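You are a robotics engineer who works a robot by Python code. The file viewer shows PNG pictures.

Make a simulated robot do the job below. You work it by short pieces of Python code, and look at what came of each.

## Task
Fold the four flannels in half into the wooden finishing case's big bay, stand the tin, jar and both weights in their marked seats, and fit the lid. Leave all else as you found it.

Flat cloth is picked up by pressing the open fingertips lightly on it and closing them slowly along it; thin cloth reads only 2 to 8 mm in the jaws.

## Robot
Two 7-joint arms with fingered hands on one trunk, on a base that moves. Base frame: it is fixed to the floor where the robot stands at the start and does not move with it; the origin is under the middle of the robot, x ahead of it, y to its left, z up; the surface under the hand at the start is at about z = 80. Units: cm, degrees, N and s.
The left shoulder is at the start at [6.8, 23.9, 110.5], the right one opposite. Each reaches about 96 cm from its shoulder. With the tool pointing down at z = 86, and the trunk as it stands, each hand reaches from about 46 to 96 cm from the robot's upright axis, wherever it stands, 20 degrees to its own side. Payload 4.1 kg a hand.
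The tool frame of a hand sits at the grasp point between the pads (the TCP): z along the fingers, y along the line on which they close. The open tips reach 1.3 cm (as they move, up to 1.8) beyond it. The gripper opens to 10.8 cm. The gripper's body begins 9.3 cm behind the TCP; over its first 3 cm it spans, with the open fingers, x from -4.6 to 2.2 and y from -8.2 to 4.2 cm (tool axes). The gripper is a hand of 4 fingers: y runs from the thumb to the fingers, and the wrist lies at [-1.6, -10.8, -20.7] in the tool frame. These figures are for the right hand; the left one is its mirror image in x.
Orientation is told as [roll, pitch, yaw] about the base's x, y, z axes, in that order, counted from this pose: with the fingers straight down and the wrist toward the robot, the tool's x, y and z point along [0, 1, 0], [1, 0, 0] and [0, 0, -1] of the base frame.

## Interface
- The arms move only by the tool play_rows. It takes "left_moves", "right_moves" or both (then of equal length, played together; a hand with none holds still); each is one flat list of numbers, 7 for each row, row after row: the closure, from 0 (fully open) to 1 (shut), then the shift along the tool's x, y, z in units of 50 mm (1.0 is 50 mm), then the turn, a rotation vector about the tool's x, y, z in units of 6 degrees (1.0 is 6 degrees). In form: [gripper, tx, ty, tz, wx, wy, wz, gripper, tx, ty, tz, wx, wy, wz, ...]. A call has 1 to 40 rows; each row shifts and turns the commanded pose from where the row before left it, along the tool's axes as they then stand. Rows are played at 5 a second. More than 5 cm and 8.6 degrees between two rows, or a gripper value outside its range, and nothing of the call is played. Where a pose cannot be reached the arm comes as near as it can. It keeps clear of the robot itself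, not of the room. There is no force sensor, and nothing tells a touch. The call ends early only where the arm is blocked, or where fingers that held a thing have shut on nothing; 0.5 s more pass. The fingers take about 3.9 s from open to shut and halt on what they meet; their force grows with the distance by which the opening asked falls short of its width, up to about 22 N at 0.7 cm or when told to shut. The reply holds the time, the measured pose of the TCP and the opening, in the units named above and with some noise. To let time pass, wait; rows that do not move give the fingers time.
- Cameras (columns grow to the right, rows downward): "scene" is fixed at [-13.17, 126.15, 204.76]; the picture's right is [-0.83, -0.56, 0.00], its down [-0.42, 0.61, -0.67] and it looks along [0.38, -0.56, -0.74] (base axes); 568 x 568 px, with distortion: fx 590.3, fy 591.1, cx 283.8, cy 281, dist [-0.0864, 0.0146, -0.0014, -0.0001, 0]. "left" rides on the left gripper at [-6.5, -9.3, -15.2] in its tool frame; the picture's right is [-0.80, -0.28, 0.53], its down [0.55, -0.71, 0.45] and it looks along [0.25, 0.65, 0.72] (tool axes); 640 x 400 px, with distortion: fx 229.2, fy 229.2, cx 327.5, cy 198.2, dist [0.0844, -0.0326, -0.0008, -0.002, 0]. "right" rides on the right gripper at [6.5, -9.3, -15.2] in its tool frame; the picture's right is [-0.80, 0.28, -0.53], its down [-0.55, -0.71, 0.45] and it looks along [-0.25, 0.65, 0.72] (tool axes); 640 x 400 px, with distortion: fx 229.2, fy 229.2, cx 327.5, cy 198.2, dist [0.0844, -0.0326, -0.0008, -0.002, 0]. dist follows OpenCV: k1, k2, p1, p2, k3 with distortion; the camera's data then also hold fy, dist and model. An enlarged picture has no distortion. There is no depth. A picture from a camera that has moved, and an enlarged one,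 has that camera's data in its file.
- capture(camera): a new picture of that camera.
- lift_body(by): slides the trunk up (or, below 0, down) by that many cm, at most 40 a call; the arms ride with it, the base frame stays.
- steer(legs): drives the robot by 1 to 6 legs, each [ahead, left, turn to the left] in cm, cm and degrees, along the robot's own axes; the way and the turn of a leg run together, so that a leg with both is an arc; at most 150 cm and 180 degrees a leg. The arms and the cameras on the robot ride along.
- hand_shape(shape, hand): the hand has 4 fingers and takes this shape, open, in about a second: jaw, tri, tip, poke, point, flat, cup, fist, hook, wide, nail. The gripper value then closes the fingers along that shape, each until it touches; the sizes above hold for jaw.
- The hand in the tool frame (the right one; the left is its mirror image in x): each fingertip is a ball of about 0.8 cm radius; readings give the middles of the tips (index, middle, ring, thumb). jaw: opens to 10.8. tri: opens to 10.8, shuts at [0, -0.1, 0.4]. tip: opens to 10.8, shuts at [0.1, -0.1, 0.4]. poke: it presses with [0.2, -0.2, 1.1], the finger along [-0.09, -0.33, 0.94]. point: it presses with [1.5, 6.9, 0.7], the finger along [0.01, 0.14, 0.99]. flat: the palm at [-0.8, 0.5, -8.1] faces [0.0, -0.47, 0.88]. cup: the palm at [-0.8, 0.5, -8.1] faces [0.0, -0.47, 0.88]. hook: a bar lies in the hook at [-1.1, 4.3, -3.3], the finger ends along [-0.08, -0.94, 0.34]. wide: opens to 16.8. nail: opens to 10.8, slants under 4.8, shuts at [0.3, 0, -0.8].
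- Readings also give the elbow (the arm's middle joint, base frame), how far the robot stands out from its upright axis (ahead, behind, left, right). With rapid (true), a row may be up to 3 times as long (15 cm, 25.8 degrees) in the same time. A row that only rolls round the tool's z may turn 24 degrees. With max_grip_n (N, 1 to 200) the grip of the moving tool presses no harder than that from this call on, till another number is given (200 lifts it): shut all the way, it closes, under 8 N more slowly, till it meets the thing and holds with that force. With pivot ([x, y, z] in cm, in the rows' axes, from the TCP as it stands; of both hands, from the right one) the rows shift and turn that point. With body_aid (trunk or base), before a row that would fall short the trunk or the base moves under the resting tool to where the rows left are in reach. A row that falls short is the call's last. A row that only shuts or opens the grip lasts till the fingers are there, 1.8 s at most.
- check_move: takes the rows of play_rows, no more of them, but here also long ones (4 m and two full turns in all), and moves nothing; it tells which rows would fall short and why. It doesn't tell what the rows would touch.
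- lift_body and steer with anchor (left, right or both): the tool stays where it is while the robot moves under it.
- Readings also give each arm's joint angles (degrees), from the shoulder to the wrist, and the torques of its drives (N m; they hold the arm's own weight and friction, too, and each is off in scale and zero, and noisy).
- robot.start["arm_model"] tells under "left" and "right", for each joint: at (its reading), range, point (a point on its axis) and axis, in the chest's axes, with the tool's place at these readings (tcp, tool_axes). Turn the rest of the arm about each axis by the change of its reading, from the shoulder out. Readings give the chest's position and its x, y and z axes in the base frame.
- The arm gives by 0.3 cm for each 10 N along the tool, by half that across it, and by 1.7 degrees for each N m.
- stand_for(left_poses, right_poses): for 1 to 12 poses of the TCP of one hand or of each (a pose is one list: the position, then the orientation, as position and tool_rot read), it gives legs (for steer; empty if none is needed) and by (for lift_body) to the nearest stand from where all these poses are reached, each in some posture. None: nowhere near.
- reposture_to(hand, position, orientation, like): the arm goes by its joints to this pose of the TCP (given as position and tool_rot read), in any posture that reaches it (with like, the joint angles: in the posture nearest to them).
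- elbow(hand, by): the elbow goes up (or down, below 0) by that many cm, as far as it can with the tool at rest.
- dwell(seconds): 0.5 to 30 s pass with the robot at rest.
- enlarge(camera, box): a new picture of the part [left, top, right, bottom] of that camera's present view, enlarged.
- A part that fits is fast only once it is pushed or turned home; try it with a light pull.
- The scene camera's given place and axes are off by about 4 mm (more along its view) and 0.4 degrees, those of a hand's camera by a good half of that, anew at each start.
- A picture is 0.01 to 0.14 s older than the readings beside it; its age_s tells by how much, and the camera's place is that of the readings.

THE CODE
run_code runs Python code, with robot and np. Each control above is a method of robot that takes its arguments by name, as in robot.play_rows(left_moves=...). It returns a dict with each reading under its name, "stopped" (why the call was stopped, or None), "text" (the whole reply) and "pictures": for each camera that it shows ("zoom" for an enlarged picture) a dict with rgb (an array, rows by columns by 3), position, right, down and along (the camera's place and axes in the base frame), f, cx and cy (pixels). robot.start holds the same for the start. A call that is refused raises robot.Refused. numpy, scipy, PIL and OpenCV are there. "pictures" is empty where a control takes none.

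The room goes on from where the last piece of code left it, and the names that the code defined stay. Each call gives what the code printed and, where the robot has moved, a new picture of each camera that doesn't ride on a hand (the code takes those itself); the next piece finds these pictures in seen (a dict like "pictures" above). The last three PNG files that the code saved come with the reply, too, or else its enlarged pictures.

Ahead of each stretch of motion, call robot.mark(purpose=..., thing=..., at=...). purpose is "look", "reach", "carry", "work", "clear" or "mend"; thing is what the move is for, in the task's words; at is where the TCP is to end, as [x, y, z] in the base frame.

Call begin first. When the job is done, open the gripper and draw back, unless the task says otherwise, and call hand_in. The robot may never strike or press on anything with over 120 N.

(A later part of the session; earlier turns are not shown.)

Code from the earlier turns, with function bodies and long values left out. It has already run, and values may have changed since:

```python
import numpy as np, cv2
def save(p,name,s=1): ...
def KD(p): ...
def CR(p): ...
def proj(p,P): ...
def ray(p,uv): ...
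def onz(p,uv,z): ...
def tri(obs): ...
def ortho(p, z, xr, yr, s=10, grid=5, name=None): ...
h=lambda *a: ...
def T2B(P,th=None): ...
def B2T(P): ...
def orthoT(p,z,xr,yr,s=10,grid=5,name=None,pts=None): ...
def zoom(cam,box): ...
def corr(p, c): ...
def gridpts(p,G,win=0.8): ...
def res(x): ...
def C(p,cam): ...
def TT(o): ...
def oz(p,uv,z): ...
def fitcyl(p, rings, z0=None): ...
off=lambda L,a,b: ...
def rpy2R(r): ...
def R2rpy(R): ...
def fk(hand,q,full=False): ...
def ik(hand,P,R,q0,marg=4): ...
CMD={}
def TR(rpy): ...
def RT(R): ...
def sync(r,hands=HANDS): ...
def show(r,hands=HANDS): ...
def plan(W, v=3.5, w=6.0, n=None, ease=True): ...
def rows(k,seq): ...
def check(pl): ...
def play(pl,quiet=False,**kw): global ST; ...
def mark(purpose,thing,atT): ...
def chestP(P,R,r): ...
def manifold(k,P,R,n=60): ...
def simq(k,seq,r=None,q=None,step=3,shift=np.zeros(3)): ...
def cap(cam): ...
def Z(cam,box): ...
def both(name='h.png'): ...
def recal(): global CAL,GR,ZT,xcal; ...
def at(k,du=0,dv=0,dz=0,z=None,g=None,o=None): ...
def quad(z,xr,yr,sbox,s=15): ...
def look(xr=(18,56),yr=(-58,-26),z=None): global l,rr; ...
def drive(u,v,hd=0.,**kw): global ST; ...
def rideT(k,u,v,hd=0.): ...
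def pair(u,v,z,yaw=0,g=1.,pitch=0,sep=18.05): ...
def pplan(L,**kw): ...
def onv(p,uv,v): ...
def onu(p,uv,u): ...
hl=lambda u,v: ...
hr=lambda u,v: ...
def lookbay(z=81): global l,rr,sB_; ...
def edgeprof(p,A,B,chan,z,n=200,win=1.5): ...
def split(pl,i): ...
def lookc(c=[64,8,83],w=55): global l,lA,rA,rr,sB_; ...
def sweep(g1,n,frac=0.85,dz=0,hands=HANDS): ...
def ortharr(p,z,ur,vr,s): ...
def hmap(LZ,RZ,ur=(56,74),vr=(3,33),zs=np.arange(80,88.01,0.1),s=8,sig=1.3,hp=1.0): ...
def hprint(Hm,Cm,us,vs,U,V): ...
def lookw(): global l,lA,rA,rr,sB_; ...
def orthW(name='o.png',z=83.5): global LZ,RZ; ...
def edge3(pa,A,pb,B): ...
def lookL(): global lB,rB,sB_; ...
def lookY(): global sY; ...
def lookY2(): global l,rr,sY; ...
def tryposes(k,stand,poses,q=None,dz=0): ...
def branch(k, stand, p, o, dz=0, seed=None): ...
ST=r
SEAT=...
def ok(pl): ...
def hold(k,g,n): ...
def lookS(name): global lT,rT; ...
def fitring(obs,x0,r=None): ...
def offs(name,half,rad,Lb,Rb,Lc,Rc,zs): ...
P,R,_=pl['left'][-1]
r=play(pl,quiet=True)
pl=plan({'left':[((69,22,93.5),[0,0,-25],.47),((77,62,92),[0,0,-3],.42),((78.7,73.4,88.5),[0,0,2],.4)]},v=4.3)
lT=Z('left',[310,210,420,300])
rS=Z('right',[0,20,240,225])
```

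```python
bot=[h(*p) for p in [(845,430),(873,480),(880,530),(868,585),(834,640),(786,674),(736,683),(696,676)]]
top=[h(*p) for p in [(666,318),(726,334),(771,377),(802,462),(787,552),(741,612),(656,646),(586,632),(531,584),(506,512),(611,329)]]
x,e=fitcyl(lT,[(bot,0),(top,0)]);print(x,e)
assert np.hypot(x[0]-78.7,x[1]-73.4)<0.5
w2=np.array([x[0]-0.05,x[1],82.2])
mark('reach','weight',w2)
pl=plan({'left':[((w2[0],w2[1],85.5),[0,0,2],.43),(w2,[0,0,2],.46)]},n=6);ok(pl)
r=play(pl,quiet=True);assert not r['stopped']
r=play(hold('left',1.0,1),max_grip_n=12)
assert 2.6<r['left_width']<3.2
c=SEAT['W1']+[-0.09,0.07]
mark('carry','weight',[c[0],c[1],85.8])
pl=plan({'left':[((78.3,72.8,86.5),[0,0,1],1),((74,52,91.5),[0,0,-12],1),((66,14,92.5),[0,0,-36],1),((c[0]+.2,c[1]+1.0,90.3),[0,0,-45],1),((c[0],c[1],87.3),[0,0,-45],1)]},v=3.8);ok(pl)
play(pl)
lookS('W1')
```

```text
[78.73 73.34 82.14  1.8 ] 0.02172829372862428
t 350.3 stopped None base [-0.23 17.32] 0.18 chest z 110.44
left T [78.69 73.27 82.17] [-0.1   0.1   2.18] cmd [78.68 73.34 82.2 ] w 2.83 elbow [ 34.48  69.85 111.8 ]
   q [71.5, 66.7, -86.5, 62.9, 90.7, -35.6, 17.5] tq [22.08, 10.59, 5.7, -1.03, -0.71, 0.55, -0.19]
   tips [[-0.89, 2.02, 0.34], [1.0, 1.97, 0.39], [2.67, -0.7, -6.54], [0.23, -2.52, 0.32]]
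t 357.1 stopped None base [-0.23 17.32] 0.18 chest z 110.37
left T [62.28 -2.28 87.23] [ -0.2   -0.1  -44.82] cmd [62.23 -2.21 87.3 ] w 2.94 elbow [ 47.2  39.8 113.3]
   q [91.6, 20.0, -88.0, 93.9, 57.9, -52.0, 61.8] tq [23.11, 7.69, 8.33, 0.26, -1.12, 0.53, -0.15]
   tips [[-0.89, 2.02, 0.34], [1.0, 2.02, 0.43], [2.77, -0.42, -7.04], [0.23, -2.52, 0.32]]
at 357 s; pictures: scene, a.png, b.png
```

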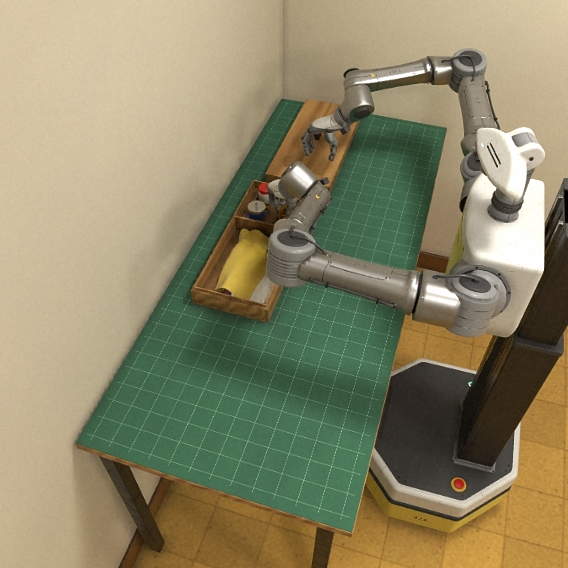

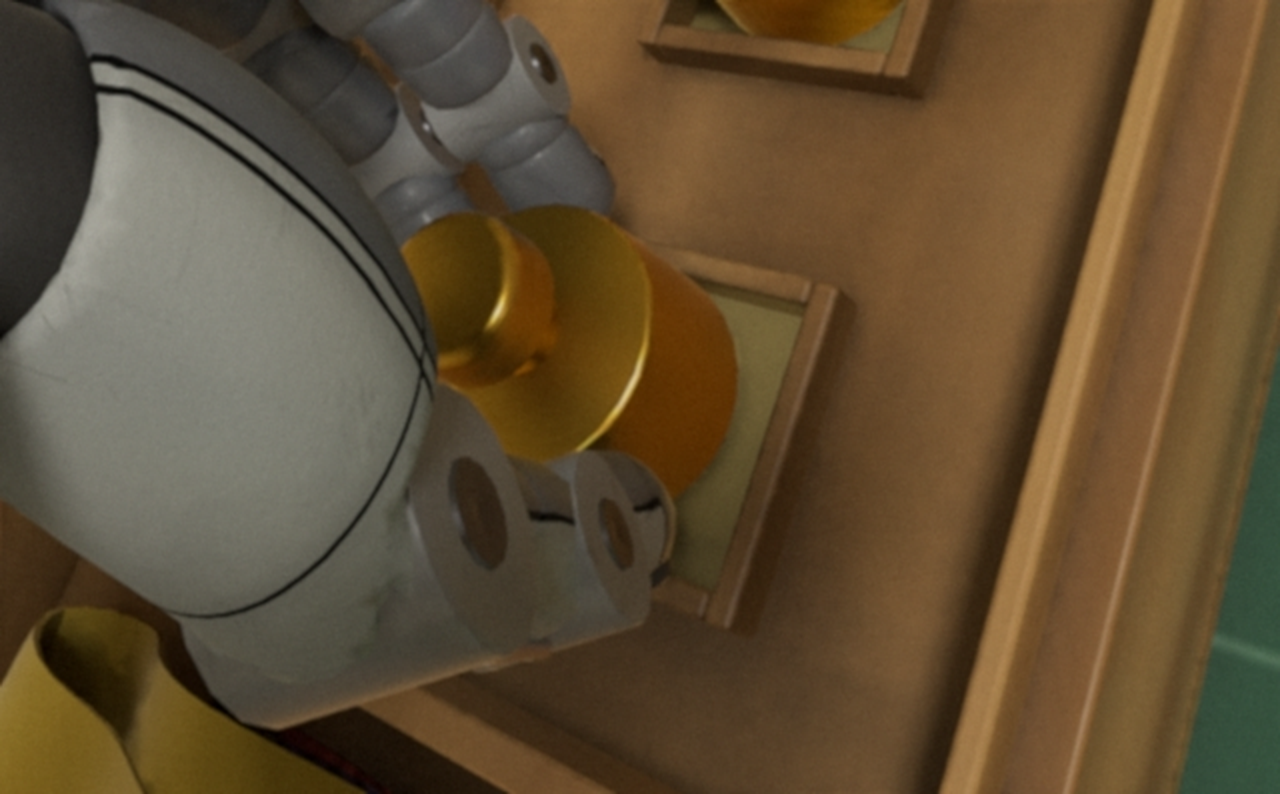

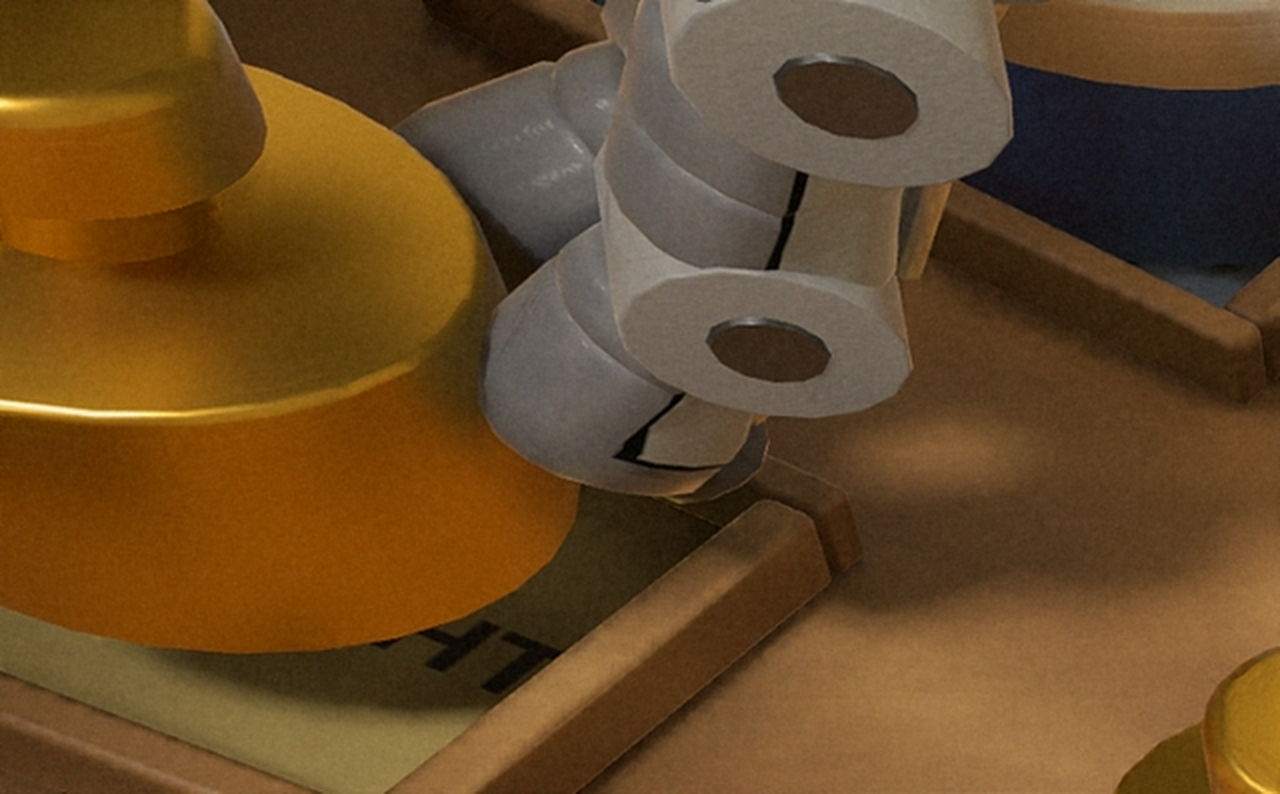

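```python
offs('W1',2.375,1.8,[(704,293),(727,331),(738,381),(729,425),(707,465),(678,497)],[(0,609),(90,637),(250,654),(380,642),(480,607),(548,560),(578,510)],
 dict(NR=(838,288),NL=(727,629)),dict(FR=(846,492)),(84.7,84.85,85.0,85.15))
```

```text
L seat centre [[62.26, -2.24], [62.3, -2.26]]
R seat centre [[62.4, -2.17]]
84.7 L [ 0.06 -0.08] 0.02 R [0.01 0.06] 0.02
84.85 L [-0.01 -0.06] 0.02 R [-0.06 -0.03] 0.02
85.0 L [-0.09 -0.04] 0.02 R [-0.13 -0.12] 0.02
85.15 L [-0.17 -0.02] 0.02 R [-0.2  -0.21] 0.01
at 357 s; pictures: none, as the robot has not moved
```

```python
pl=plan({'left':[at('left',0.06,0.06,-1.53)]},n=5)
r=play(pl)
assert abs(r['left_position'][2]-85.78)<0.2
mark('clear','weight',[52,44,95])
r=play(hold('left',0.56,1),quiet=True);print(r['left_width'],r['stopped'])
if r['stopped']: sync(r,('left',));CMD['left'][2]=.56
pl=plan({'left':[at('left',0,0,4.2,g=.54),((62,1,92.8),[0,0,-43],.5)]},v=3.2,ease=False);ok(pl);r=play(pl,quiet=True);assert not r['stopped']
lT=Z('left',[300,150,520,330]);save(lT,'a.png',2)
rS=Z('right',[0,20,240,225]);save(rS,'b.png',2)
```

```text
t 358.6 stopped None base [-0.23 17.32] 0.18 chest z 110.37
left T [62.31 -2.22 85.79] [ -0.2   -0.1  -44.82] cmd [62.29 -2.15 85.77] w 2.94 elbow [ 47.29  39.77 112.2 ]
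   q [90.2, 19.5, -88.5, 93.4, 56.2, -51.5, 62.1] tq [22.75, 7.44, 8.0, 0.42, -1.13, 0.44, -0.1]
   tips [[-0.89, 2.02, 0.34], [1.0, 2.02, 0.43], [2.77, -0.42, -7.04], [0.23, -2.52, 0.32]]
4.82 None
at 362 s; pictures: scene, a.png, b.png
```

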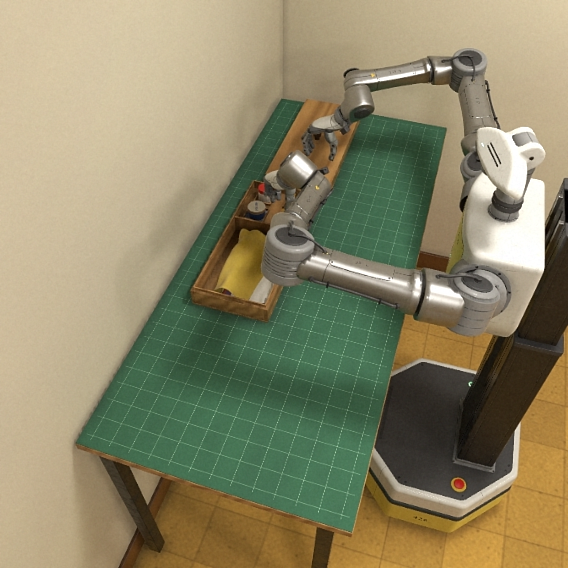

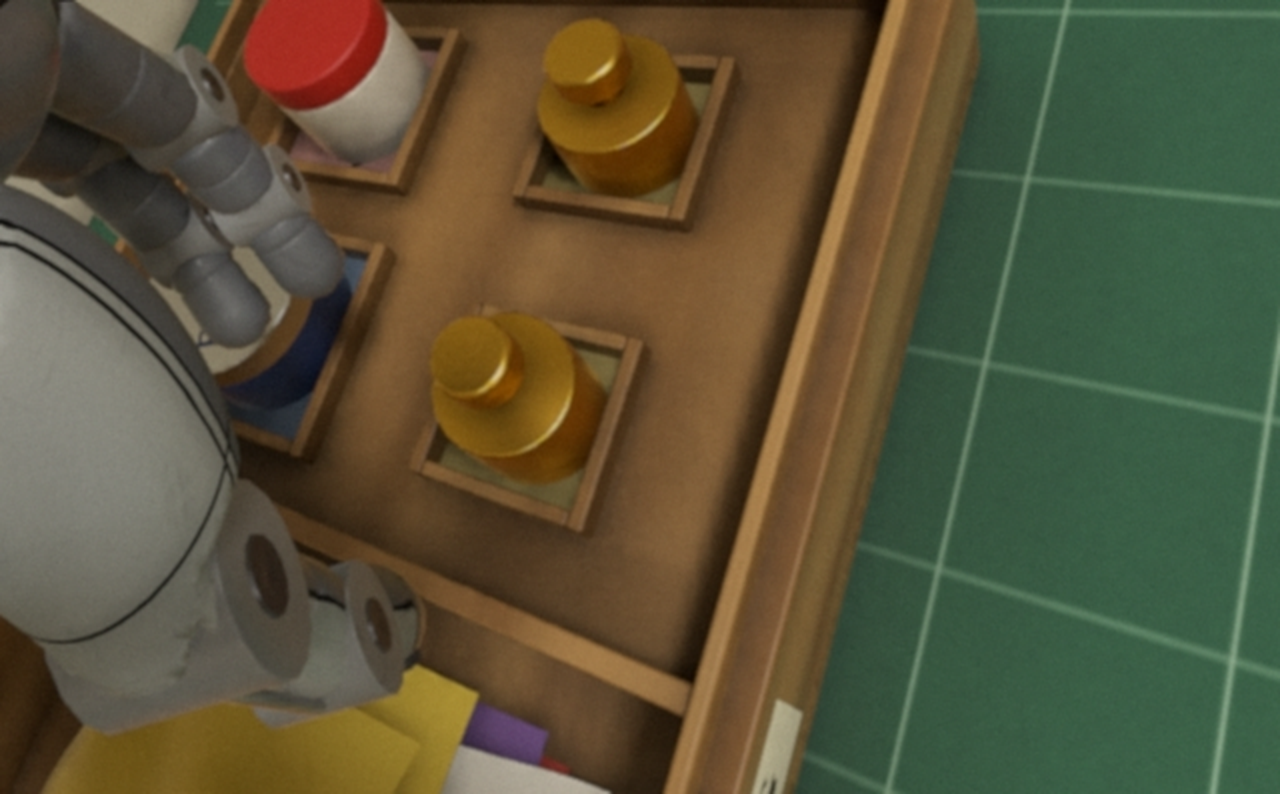

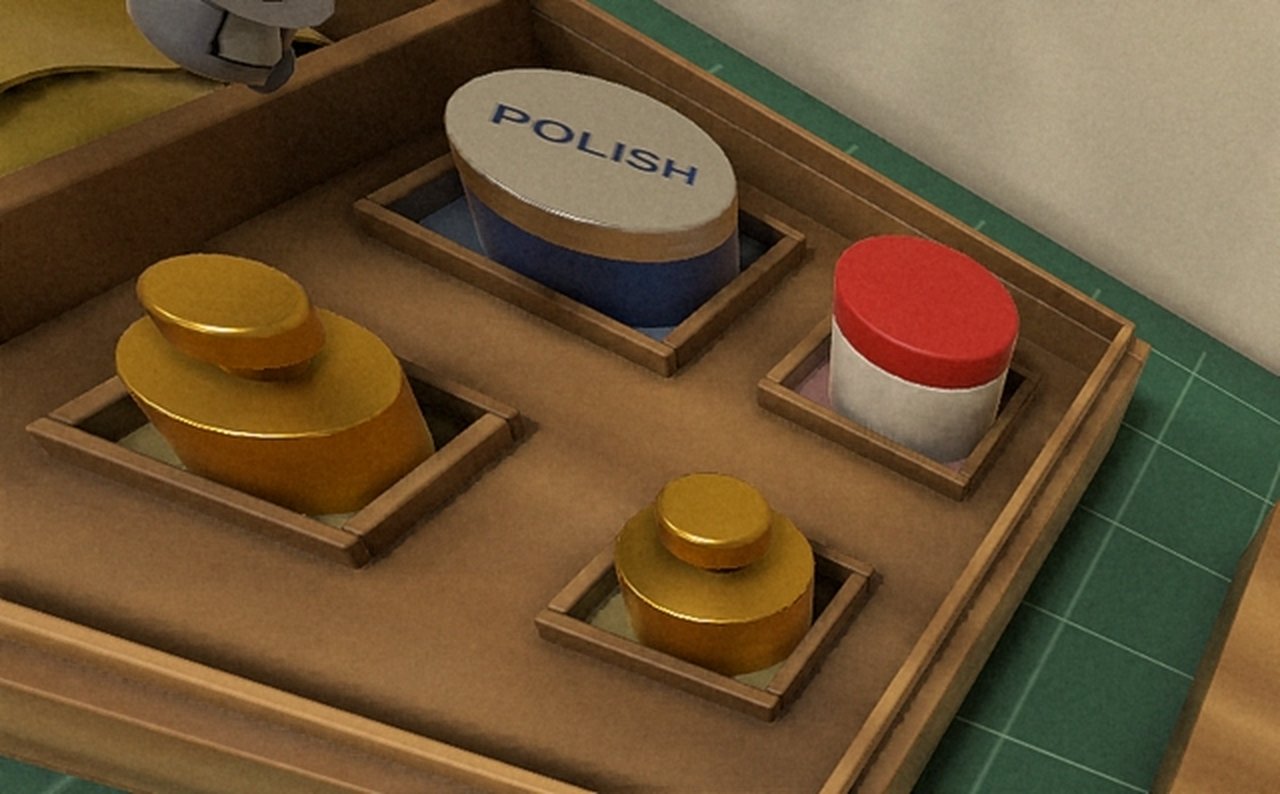

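```python
l,rr=both()
uv=proj(l,T2B([64.2,-46.3,86]))[0];print(uv)
sL=Z('scene',[262,92,372,202]);save(sL,'a.png',2)
sK=Z('scene',[300,117,334,151]);save(sK,'b.png',2)
```

```text
[461.49 -32.93]
at 362 s; pictures: h.png, a.png, b.png
```

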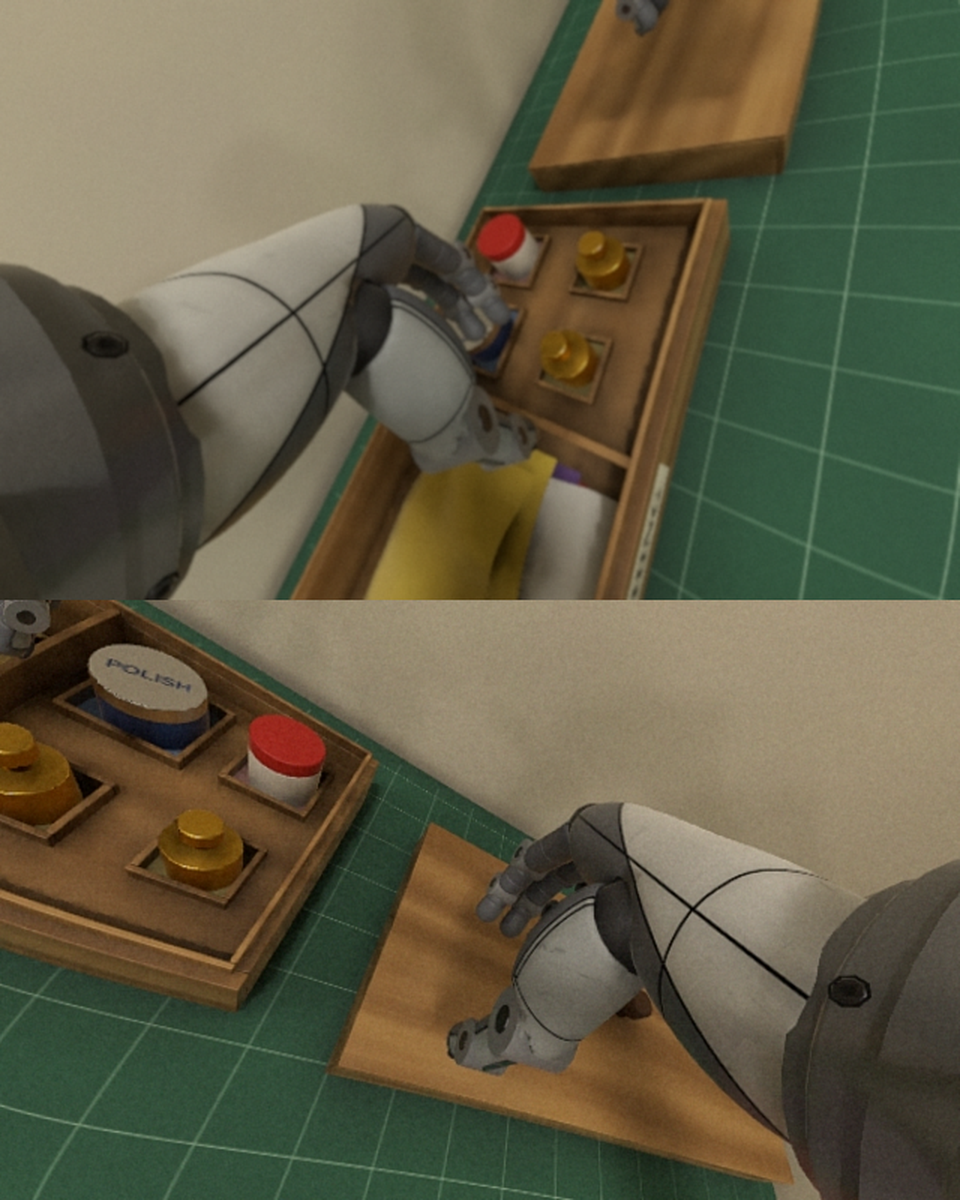

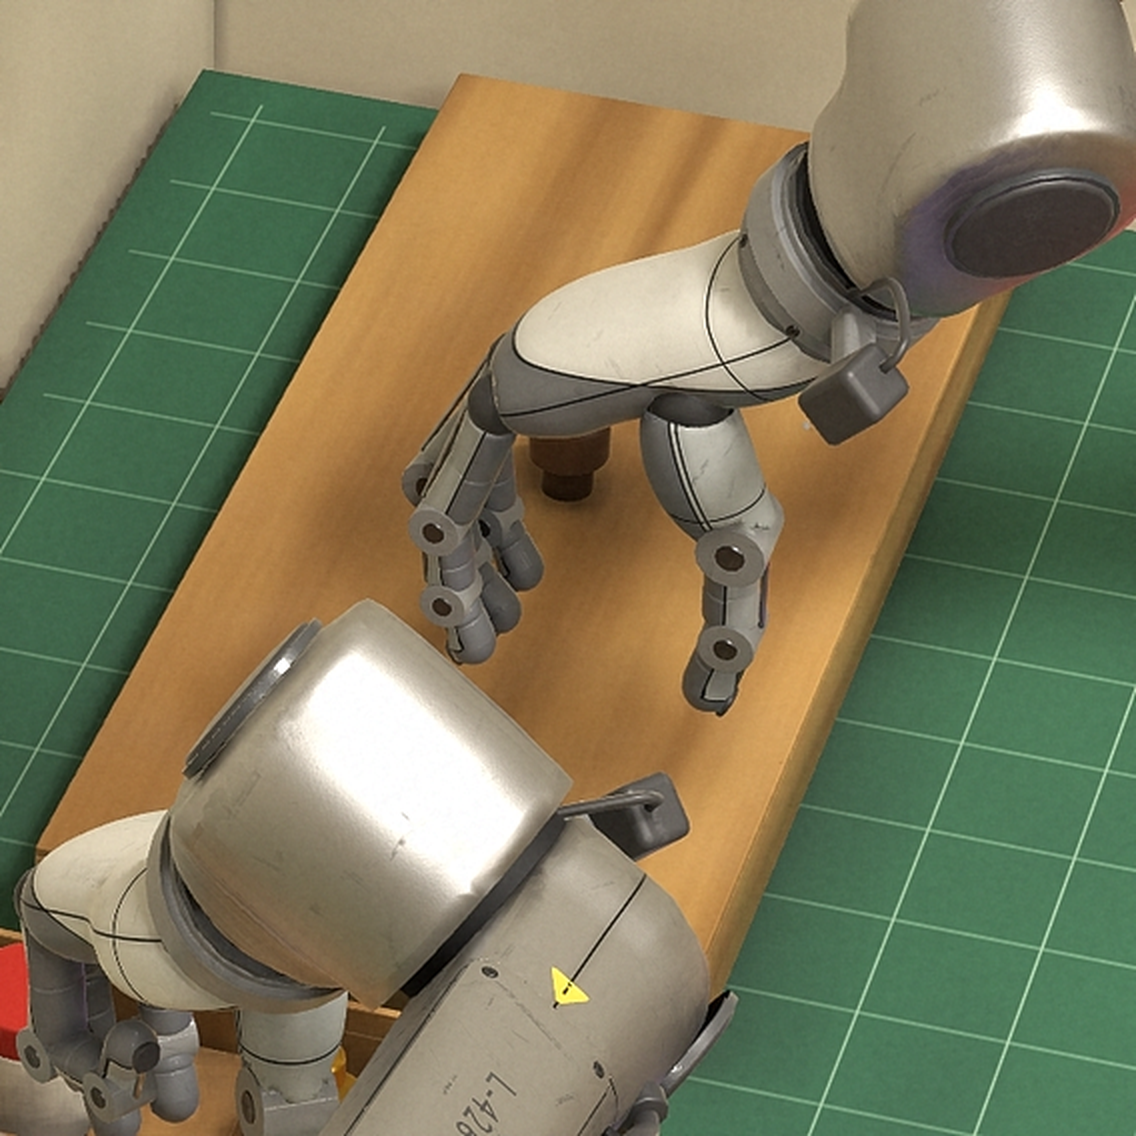

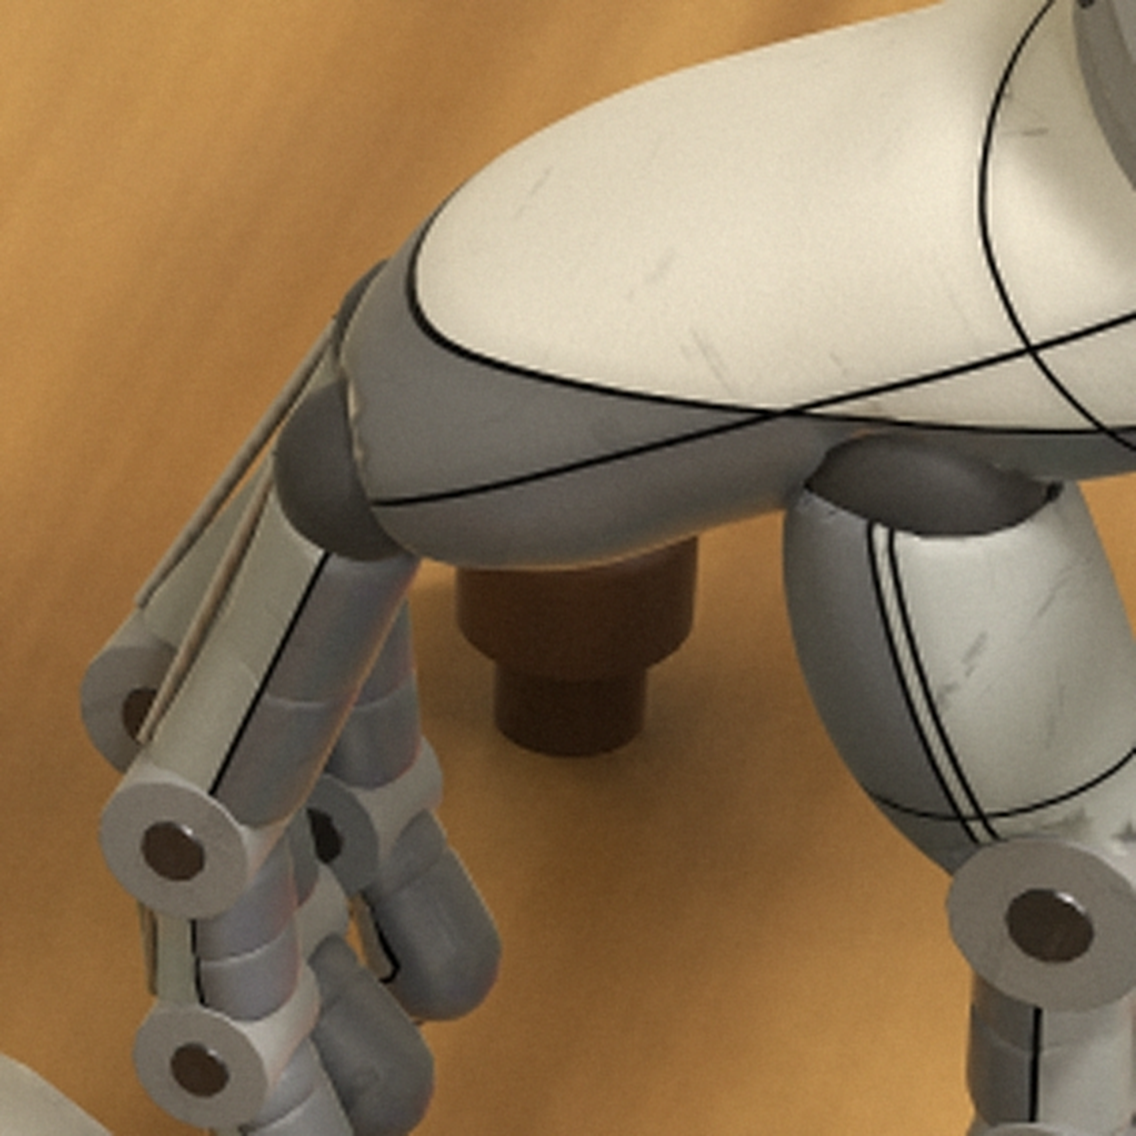

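```python
lA=Z('left',[340,60,550,190]);save(lA,'a.png',2)
rA=Z('right',[200,130,360,330]);save(rA,'b.png',2)
rB=Z('right',[400,245,560,400]);save(rB,'c.png',2)
```

```text
at 362 s; pictures: a.png, b.png, c.png
```

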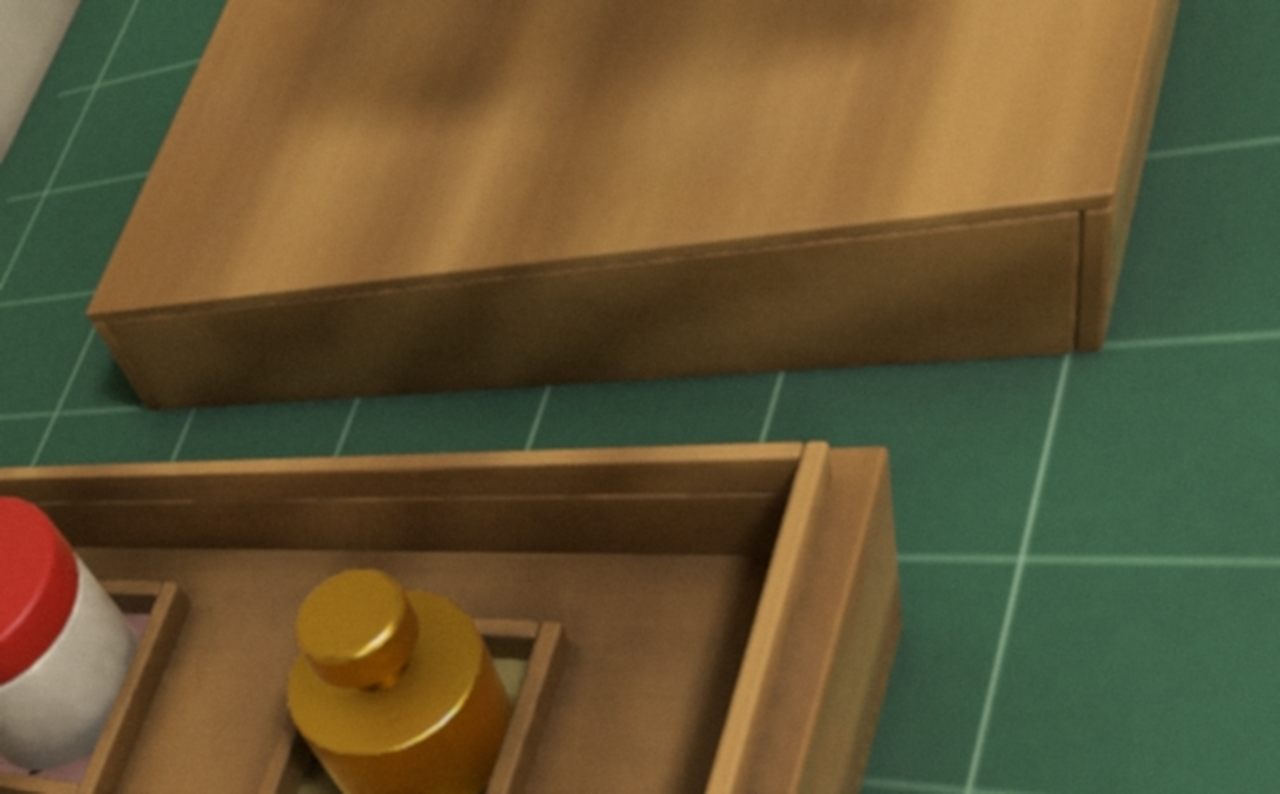

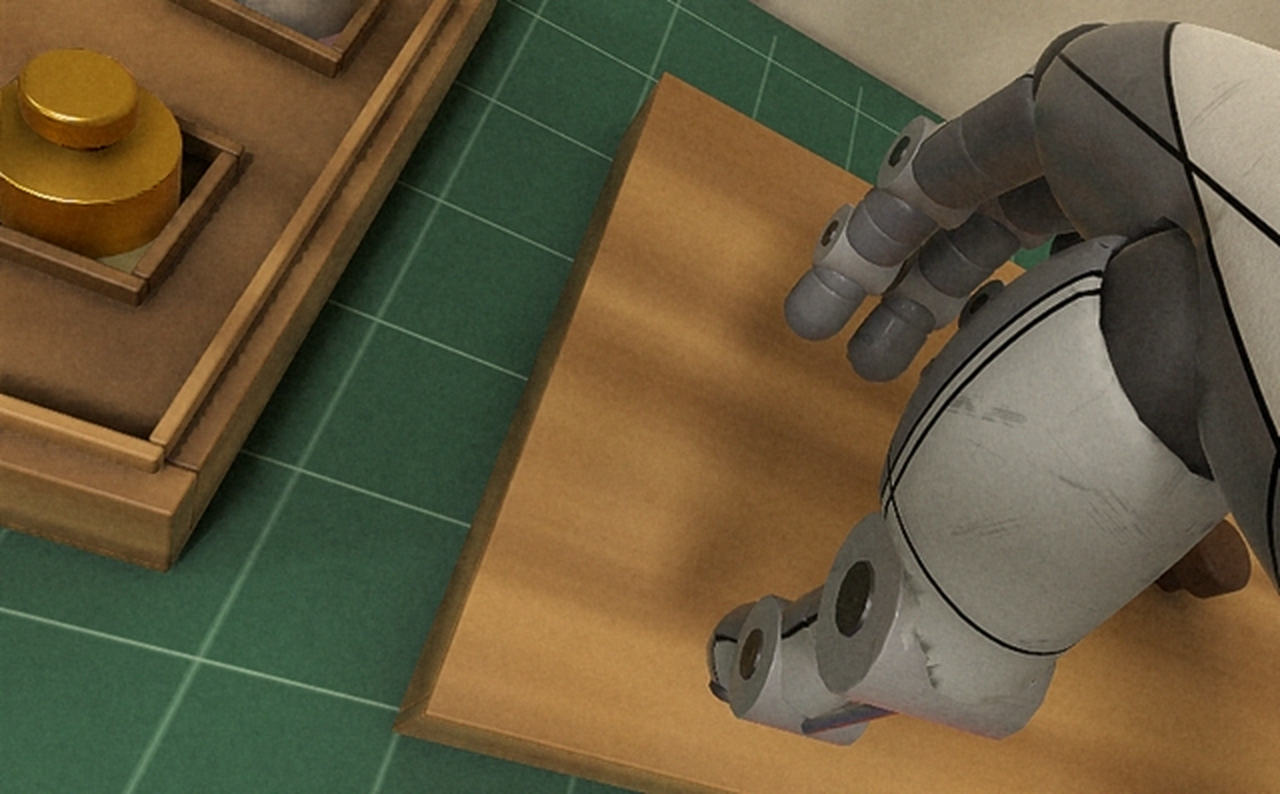

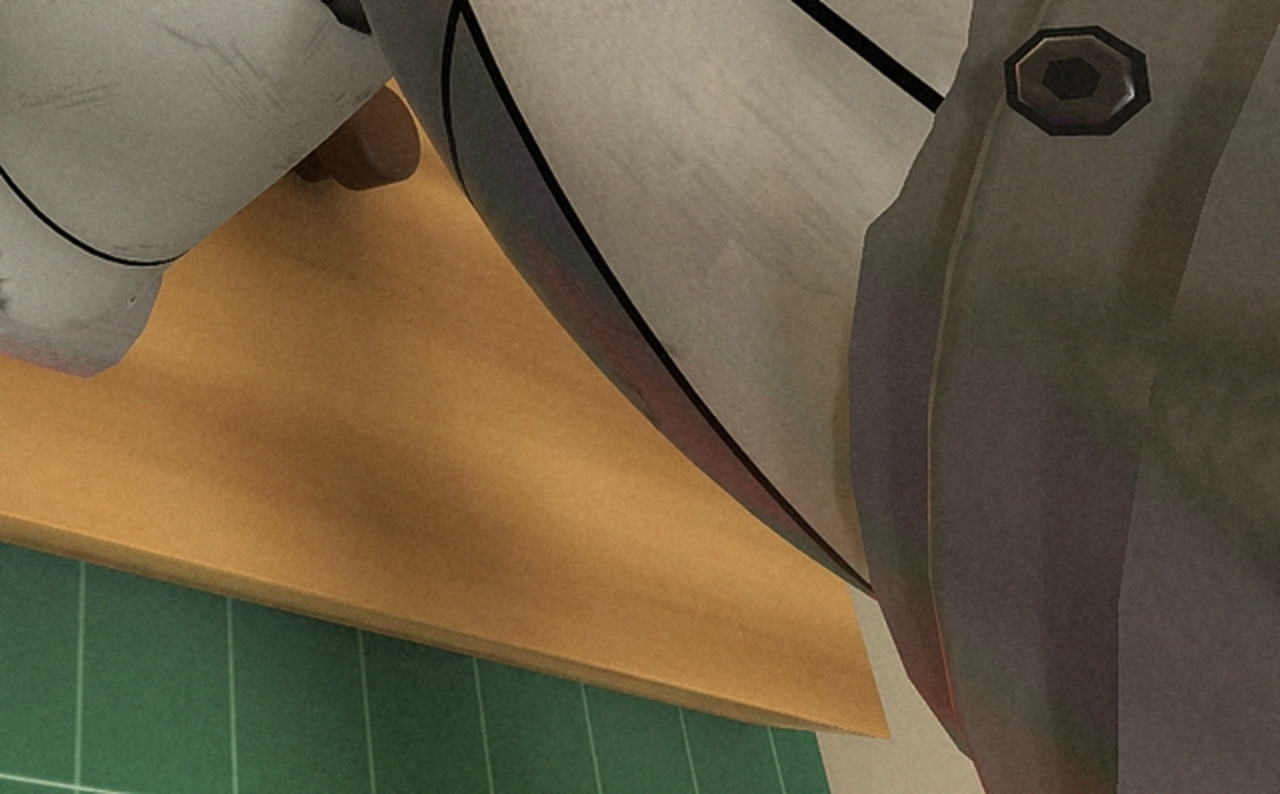

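```python
print('lid bottom NL',TT([(lA,h(1103,349)),(rA,h(393,731))]),oz(lA,[h(1103,349),h(145,407)],79.7),oz(rA,[h(393,731)],79.7))
print('lid top NL',TT([(lA,h(1115,196)),(rA,h(424,712))]))
print('lid top FL',TT([(lA,h(88,312)),(rA,h(666,72))]))
print('case lip NR',TT([(lA,h(828,443)),(rA,h(161,460))]),'shoulder',TT([(lA,h(887,449)),(rA,h(193,483))]),'bottom',TT([(lA,h(902,627)),(rA,h(168,572))]))
for z in (84.1,84.3):
    print(z,'R: NL,FL',oz(rA,[h(424,712),h(666,72)],z)[:,:2].tolist(),'NR',oz(rB,[h(890,738)],z)[:,:2].tolist(),'S: FR',oz(sL,[h(461,73),h(808,133),h(36,848)],z)[:,:2].tolist(),'near edge',oz(sL,[h(985,313),h(700,935)],z)[:,:2].tolist())
print('near bottom edge R',oz(rA,[h(393,731),h(660,793)],79.7)[:,:2].tolist(),oz(rB,[h(0,542),h(400,639),h(770,725)],79.7)[:,:2].tolist())
print('near bottom edge S',oz(sL,[h(1011,295),h(870,632),h(722,990)],79.7)[:,:2].tolist())
```

```text
lid bottom NL (array([ 53.2 , -22.12,  79.84]), [0.03, 0.03]) [[ 53.18 -22.23  79.7 ]
 [ 75.47 -22.38  79.7 ]] [[ 53.25 -22.14  79.7 ]]
lid top NL (array([ 53.21, -22.05,  83.8 ]), [0.06, 0.06])
lid top FL (array([ 75.1 , -22.12,  83.95]), [0.05, 0.05])
case lip NR (array([ 56.05, -15.08,  86.05]), [0.07, 0.07]) shoulder (array([ 55.7 , -15.69,  85.22]), [0.4, 0.4]) bottom (array([ 55.38, -15.66,  79.74]), [0.05, 0.05])
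84.1 R: NL,FL [[53.22, -22.01], [75.01, -22.1]] NR [[53.17, -70.66]] S: FR [[75.09, -70.76], [61.69, -70.74], [75.13, -21.69]] near edge [[52.79, -61.18], [53.55, -23.98]]
84.3 R: NL,FL [[53.19, -21.98], [74.8, -22.07]] NR [[53.14, -70.23]] S: FR [[75.0, -70.43], [61.62, -70.42], [75.04, -21.45]] near edge [[52.74, -60.87], [53.5, -23.74]]
near bottom edge R [[53.25, -22.14], [53.31, -29.77]] [[53.2, -39.64], [53.19, -54.0], [53.28, -72.42]]
near bottom edge S [[53.25, -69.41], [53.3, -47.4], [53.29, -26.87]]
at 362 s; pictures: none, as the robot has not moved
```

```python
def fakecam(k,pT,oT,p0):
    P0,R0=np.array(ST[k+'_position']),rpy2R(ST[k+'_tool_rot']);P,R=T2B(pT),TR(oT);D=R@R0.T;q=dict(p0)
    q['position']=P+D@(np.array(p0['position'])-P0)
    for a in ('right','down','along'): q[a]=D@np.array(p0[a])
    return q
pts={'NL':(55.36,33.4,85.1),'FL':(77.4,33.4,85.1),'NM':(55.36,9,85.1),'NR':(55.36,-15.7,85.1)}
for pT,oT in [((46,55,90),(0,0,-43)),((46,55,90),(0,0,-30)),((48,52,88),(0,-10,-35)),((46,50,88),(0,-15,-35)),((48,48,88),(0,-15,-30))]:
    q=fakecam('left',pT,oT,l);print(pT,oT,{n:proj(q,T2B(p))[0].round().tolist() for n,p in pts.items()},B2T(q['position']).round(0))
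x,y,hd=ST['robot x, y, heading'];b0=B2T([x,y,0])
for yaw in (-35,-25,-15):
    print(yaw,[ (nm,branch('right',b0[:2],p,(0,0,yaw))) for nm,p in [('lid',(64.2,-46.6,87)),('up',(64.2,-46.6,96.5)),('case',(66.4,8.8,92.4))]])
```

```text
(46, 55, 90) (0, 0, -43) {'NL': [357.0, 98.0], 'FL': [267.0, 113.0], 'NM': [409.0, -19.0], 'NR': [447.0, -102.0]} [ 35.  57. 105.]
(46, 55, 90) (0, 0, -30) {'NL': [394.0, 82.0], 'FL': [299.0, 83.0], 'NM': [486.0, -58.0], 'NR': [-10000.0, -10000.0]} [ 35.  54. 105.]
(48, 52, 88) (0, -10, -35) {'NL': [386.0, 113.0], 'FL': [299.0, 124.0], 'NM': [467.0, -8.0], 'NR': [520.0, -89.0]} [ 35.  53. 101.]
(46, 50, 88) (0, -15, -35) {'NL': [373.0, 135.0], 'FL': [298.0, 143.0], 'NM': [453.0, 24.0], 'NR': [511.0, -54.0]} [ 32.  52. 100.]
(48, 48, 88) (0, -15, -30) {'NL': [386.0, 141.0], 'FL': [307.0, 140.0], 'NM': [488.0, 13.0], 'NR': [556.0, -74.0]} [ 34.  49. 100.]
-35 [('lid', [(24, 3, 122), (35, 7, 120), (35, 7, 118), (34, 7, 116), (32, 7, 113), (30, 7, 110)]), ('up', [(26, 3, 125), (29, 7, 123), (29, 7, 121), (28, 7, 119), (27, 7, 116), (25, 7, 114)]), ('case', [(35, 3, 130), (35, 6, 126), (27, 6, 122), (19, 6, 117), (12, 6, 113), (6, 6, 109)])]
-25 [('lid', [(15, 7, 121), (16, 7, 120), (17, 7, 118), (17, 7, 116), (16, 7, 113), (15, 7, 110)]), ('up', [(12, 7, 124), (13, 7, 123), (13, 7, 121), (13, 7, 119), (13, 7, 116), (12, 7, 113)]), ('case', [(36, 3, 130), (40, 6, 126), (32, 6, 121), (24, 6, 117), (18, 6, 113), (12, 6, 109)])]
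-15 [('lid', []), ('up', []), ('case', [(38, 3, 129), (46, 6, 125), (38, 6, 121), (30, 6, 117), (24, 6, 113), (18, 6, 109)])]
at 362 s; pictures: none, as the robot has not moved
```

```python
mark('reach','lid',[64.2,-46.6,92])
pl=plan({'left':[((57,22,94),[0,-6,-39],.5),((48,48,88.5),[0,-15,-35],.5)],'right':[((61,-36,93.5),[0,0,-20],.47),((64.2,-46.6,92),[0,0,-30],.5)]},v=4.2);ok(pl)
play(pl)
l,rr=both()
rK=Z('right',[250,205,350,285]);save(rK,'a.png',2)
sC=Z('scene',[185,175,335,325]);save(sC,'b.png',2)
```

```text
t 366.2 stopped None base [-0.23 17.32] 0.18 chest z 110.37
left T [48.02 47.94 88.46] [ -0.   -14.7  -35.12] cmd [48.  48.  88.5] w 5.38 elbow [ 12.42  78.87 119.4 ]
   q [48.7, 103.9, -80.8, 139.9, 11.1, -15.2, 72.8] tq [8.47, 10.56, 5.34, 1.59, -0.5, 0.36, -0.12]
   tips [[-1.04, 3.46, 0.41], [1.04, 3.48, 0.31], [2.67, -0.66, -6.03], [0.34, -3.53, 0.29]]
right T [ 64.23 -46.64  91.96] [  0.     0.2  -29.72] cmd [ 64.2 -46.6  92. ] w 5.49 elbow [ 20.89 -41.69 117.5 ]
   q [62.4, 92.2, -69.2, 70.6, -94.6, 50.6, -150.4] tq [14.89, 18.3, 9.72, -3.68, 0.88, -0.56, -0.1]
   tips [[0.9, 3.58, 0.39], [-1.01, 3.38, 0.37], [-2.82, 3.5, -0.01], [-0.32, -3.49, 0.32]]
at 366 s; pictures: scene, h.png, a.png, b.png
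```

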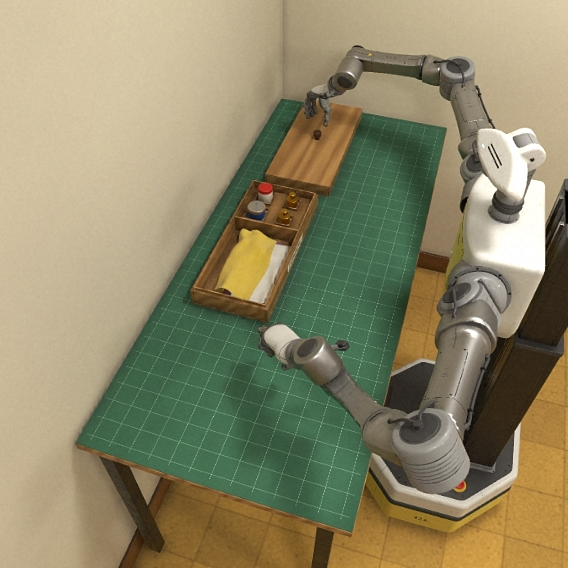

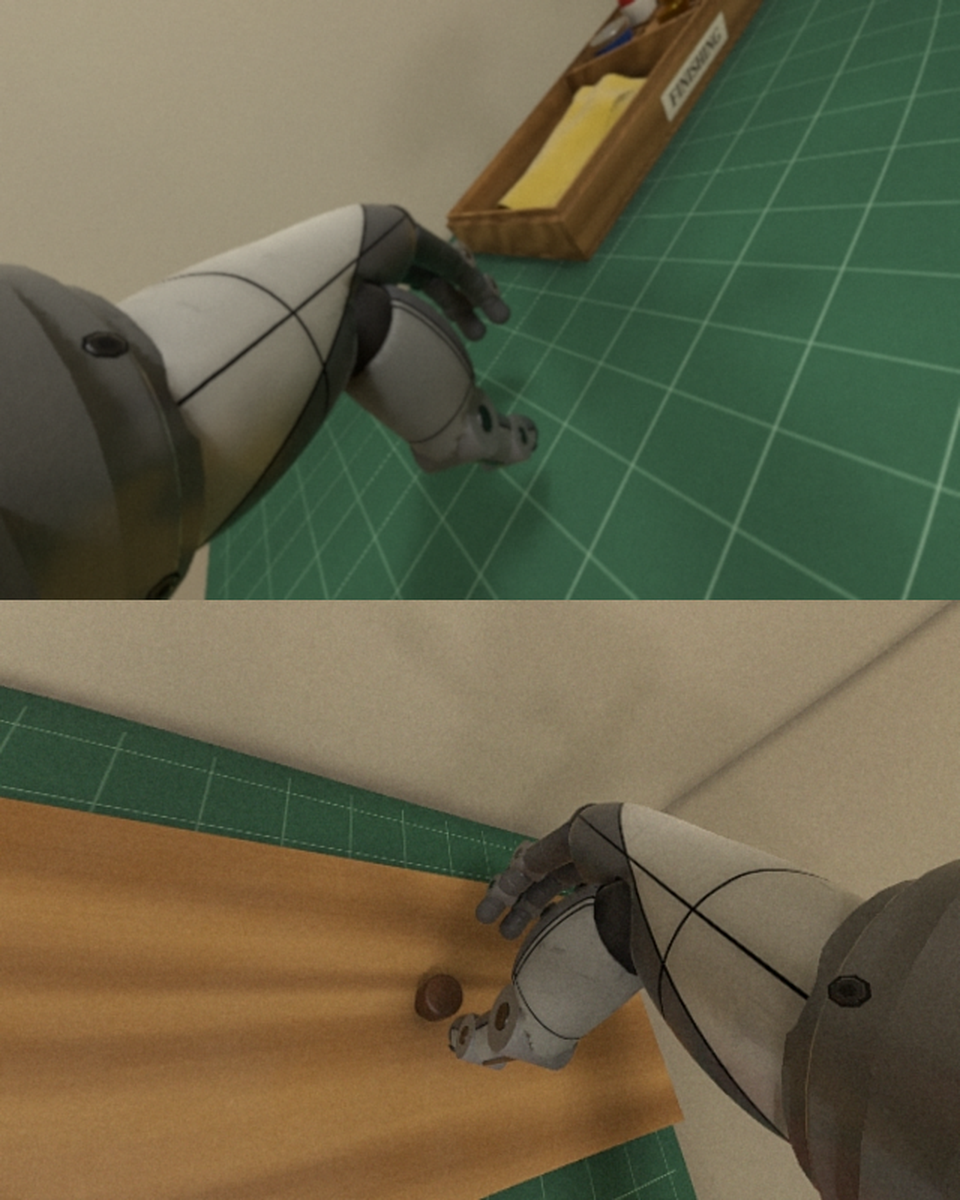

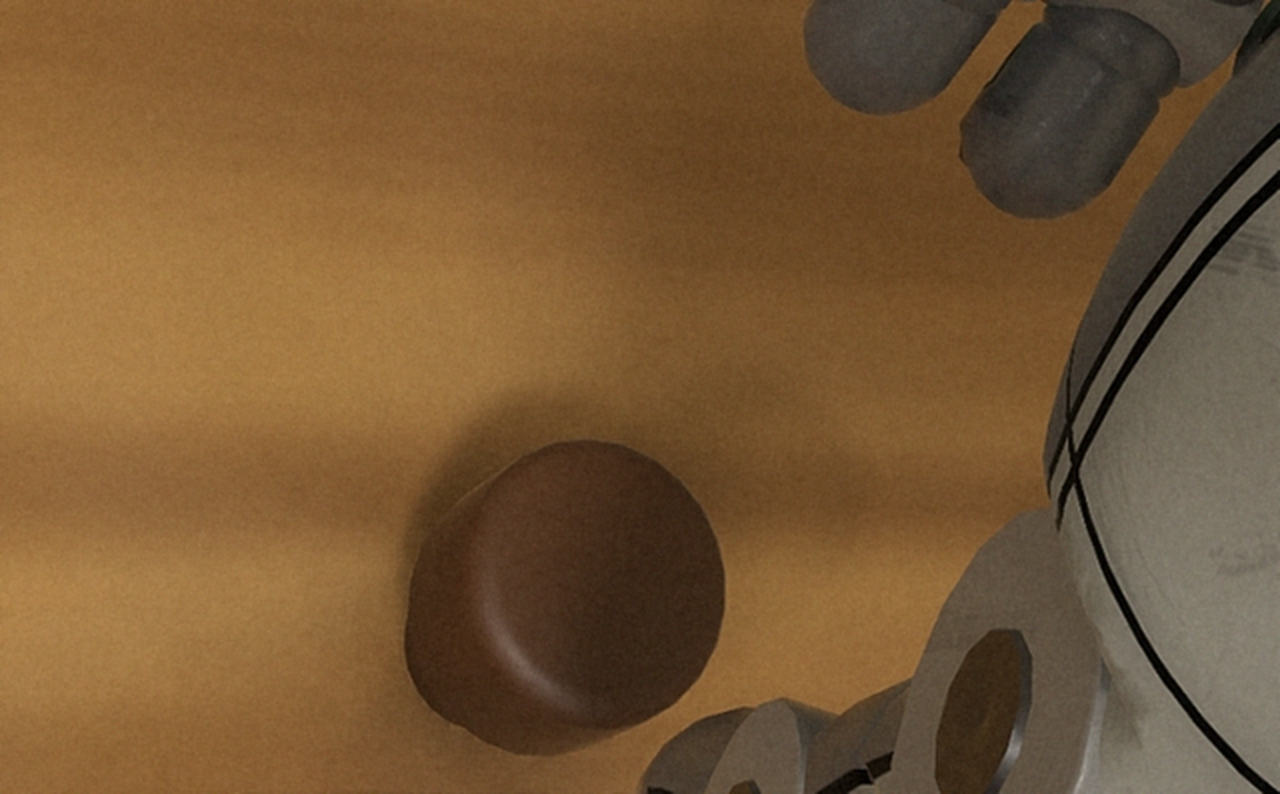

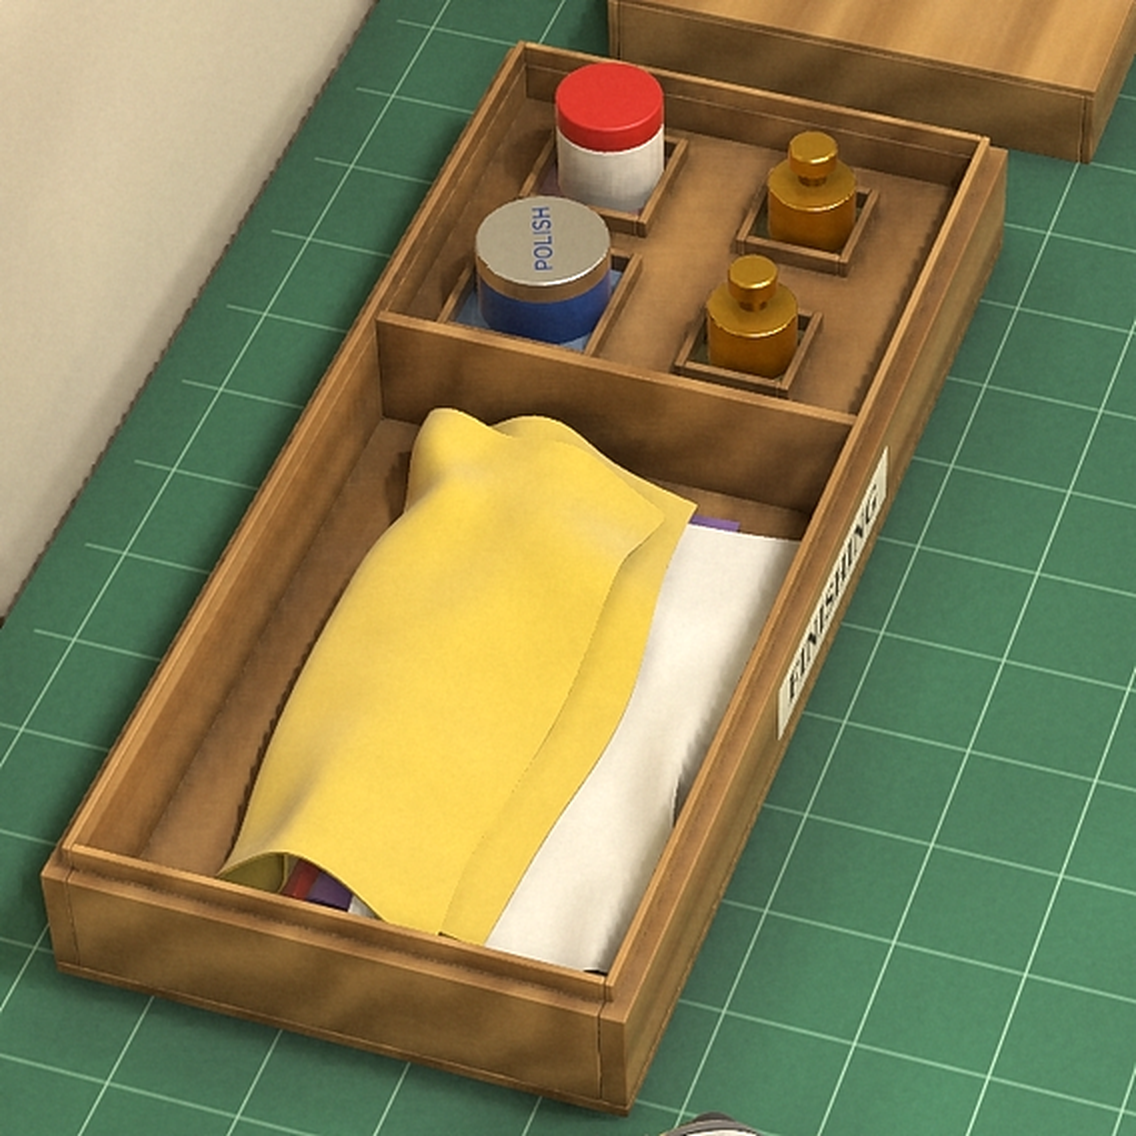

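```python
sK=Z('scene',[305,122,329,146]);save(sK,'a.png',2)
lC0=Z('left',[285,90,425,185]);save(lC0,'b.png',2)
lC1=Z('left',[380,0,540,130]);save(lC1,'c.png',2)
sC0=sC
```

```text
at 366 s; pictures: a.png, b.png, c.png
```

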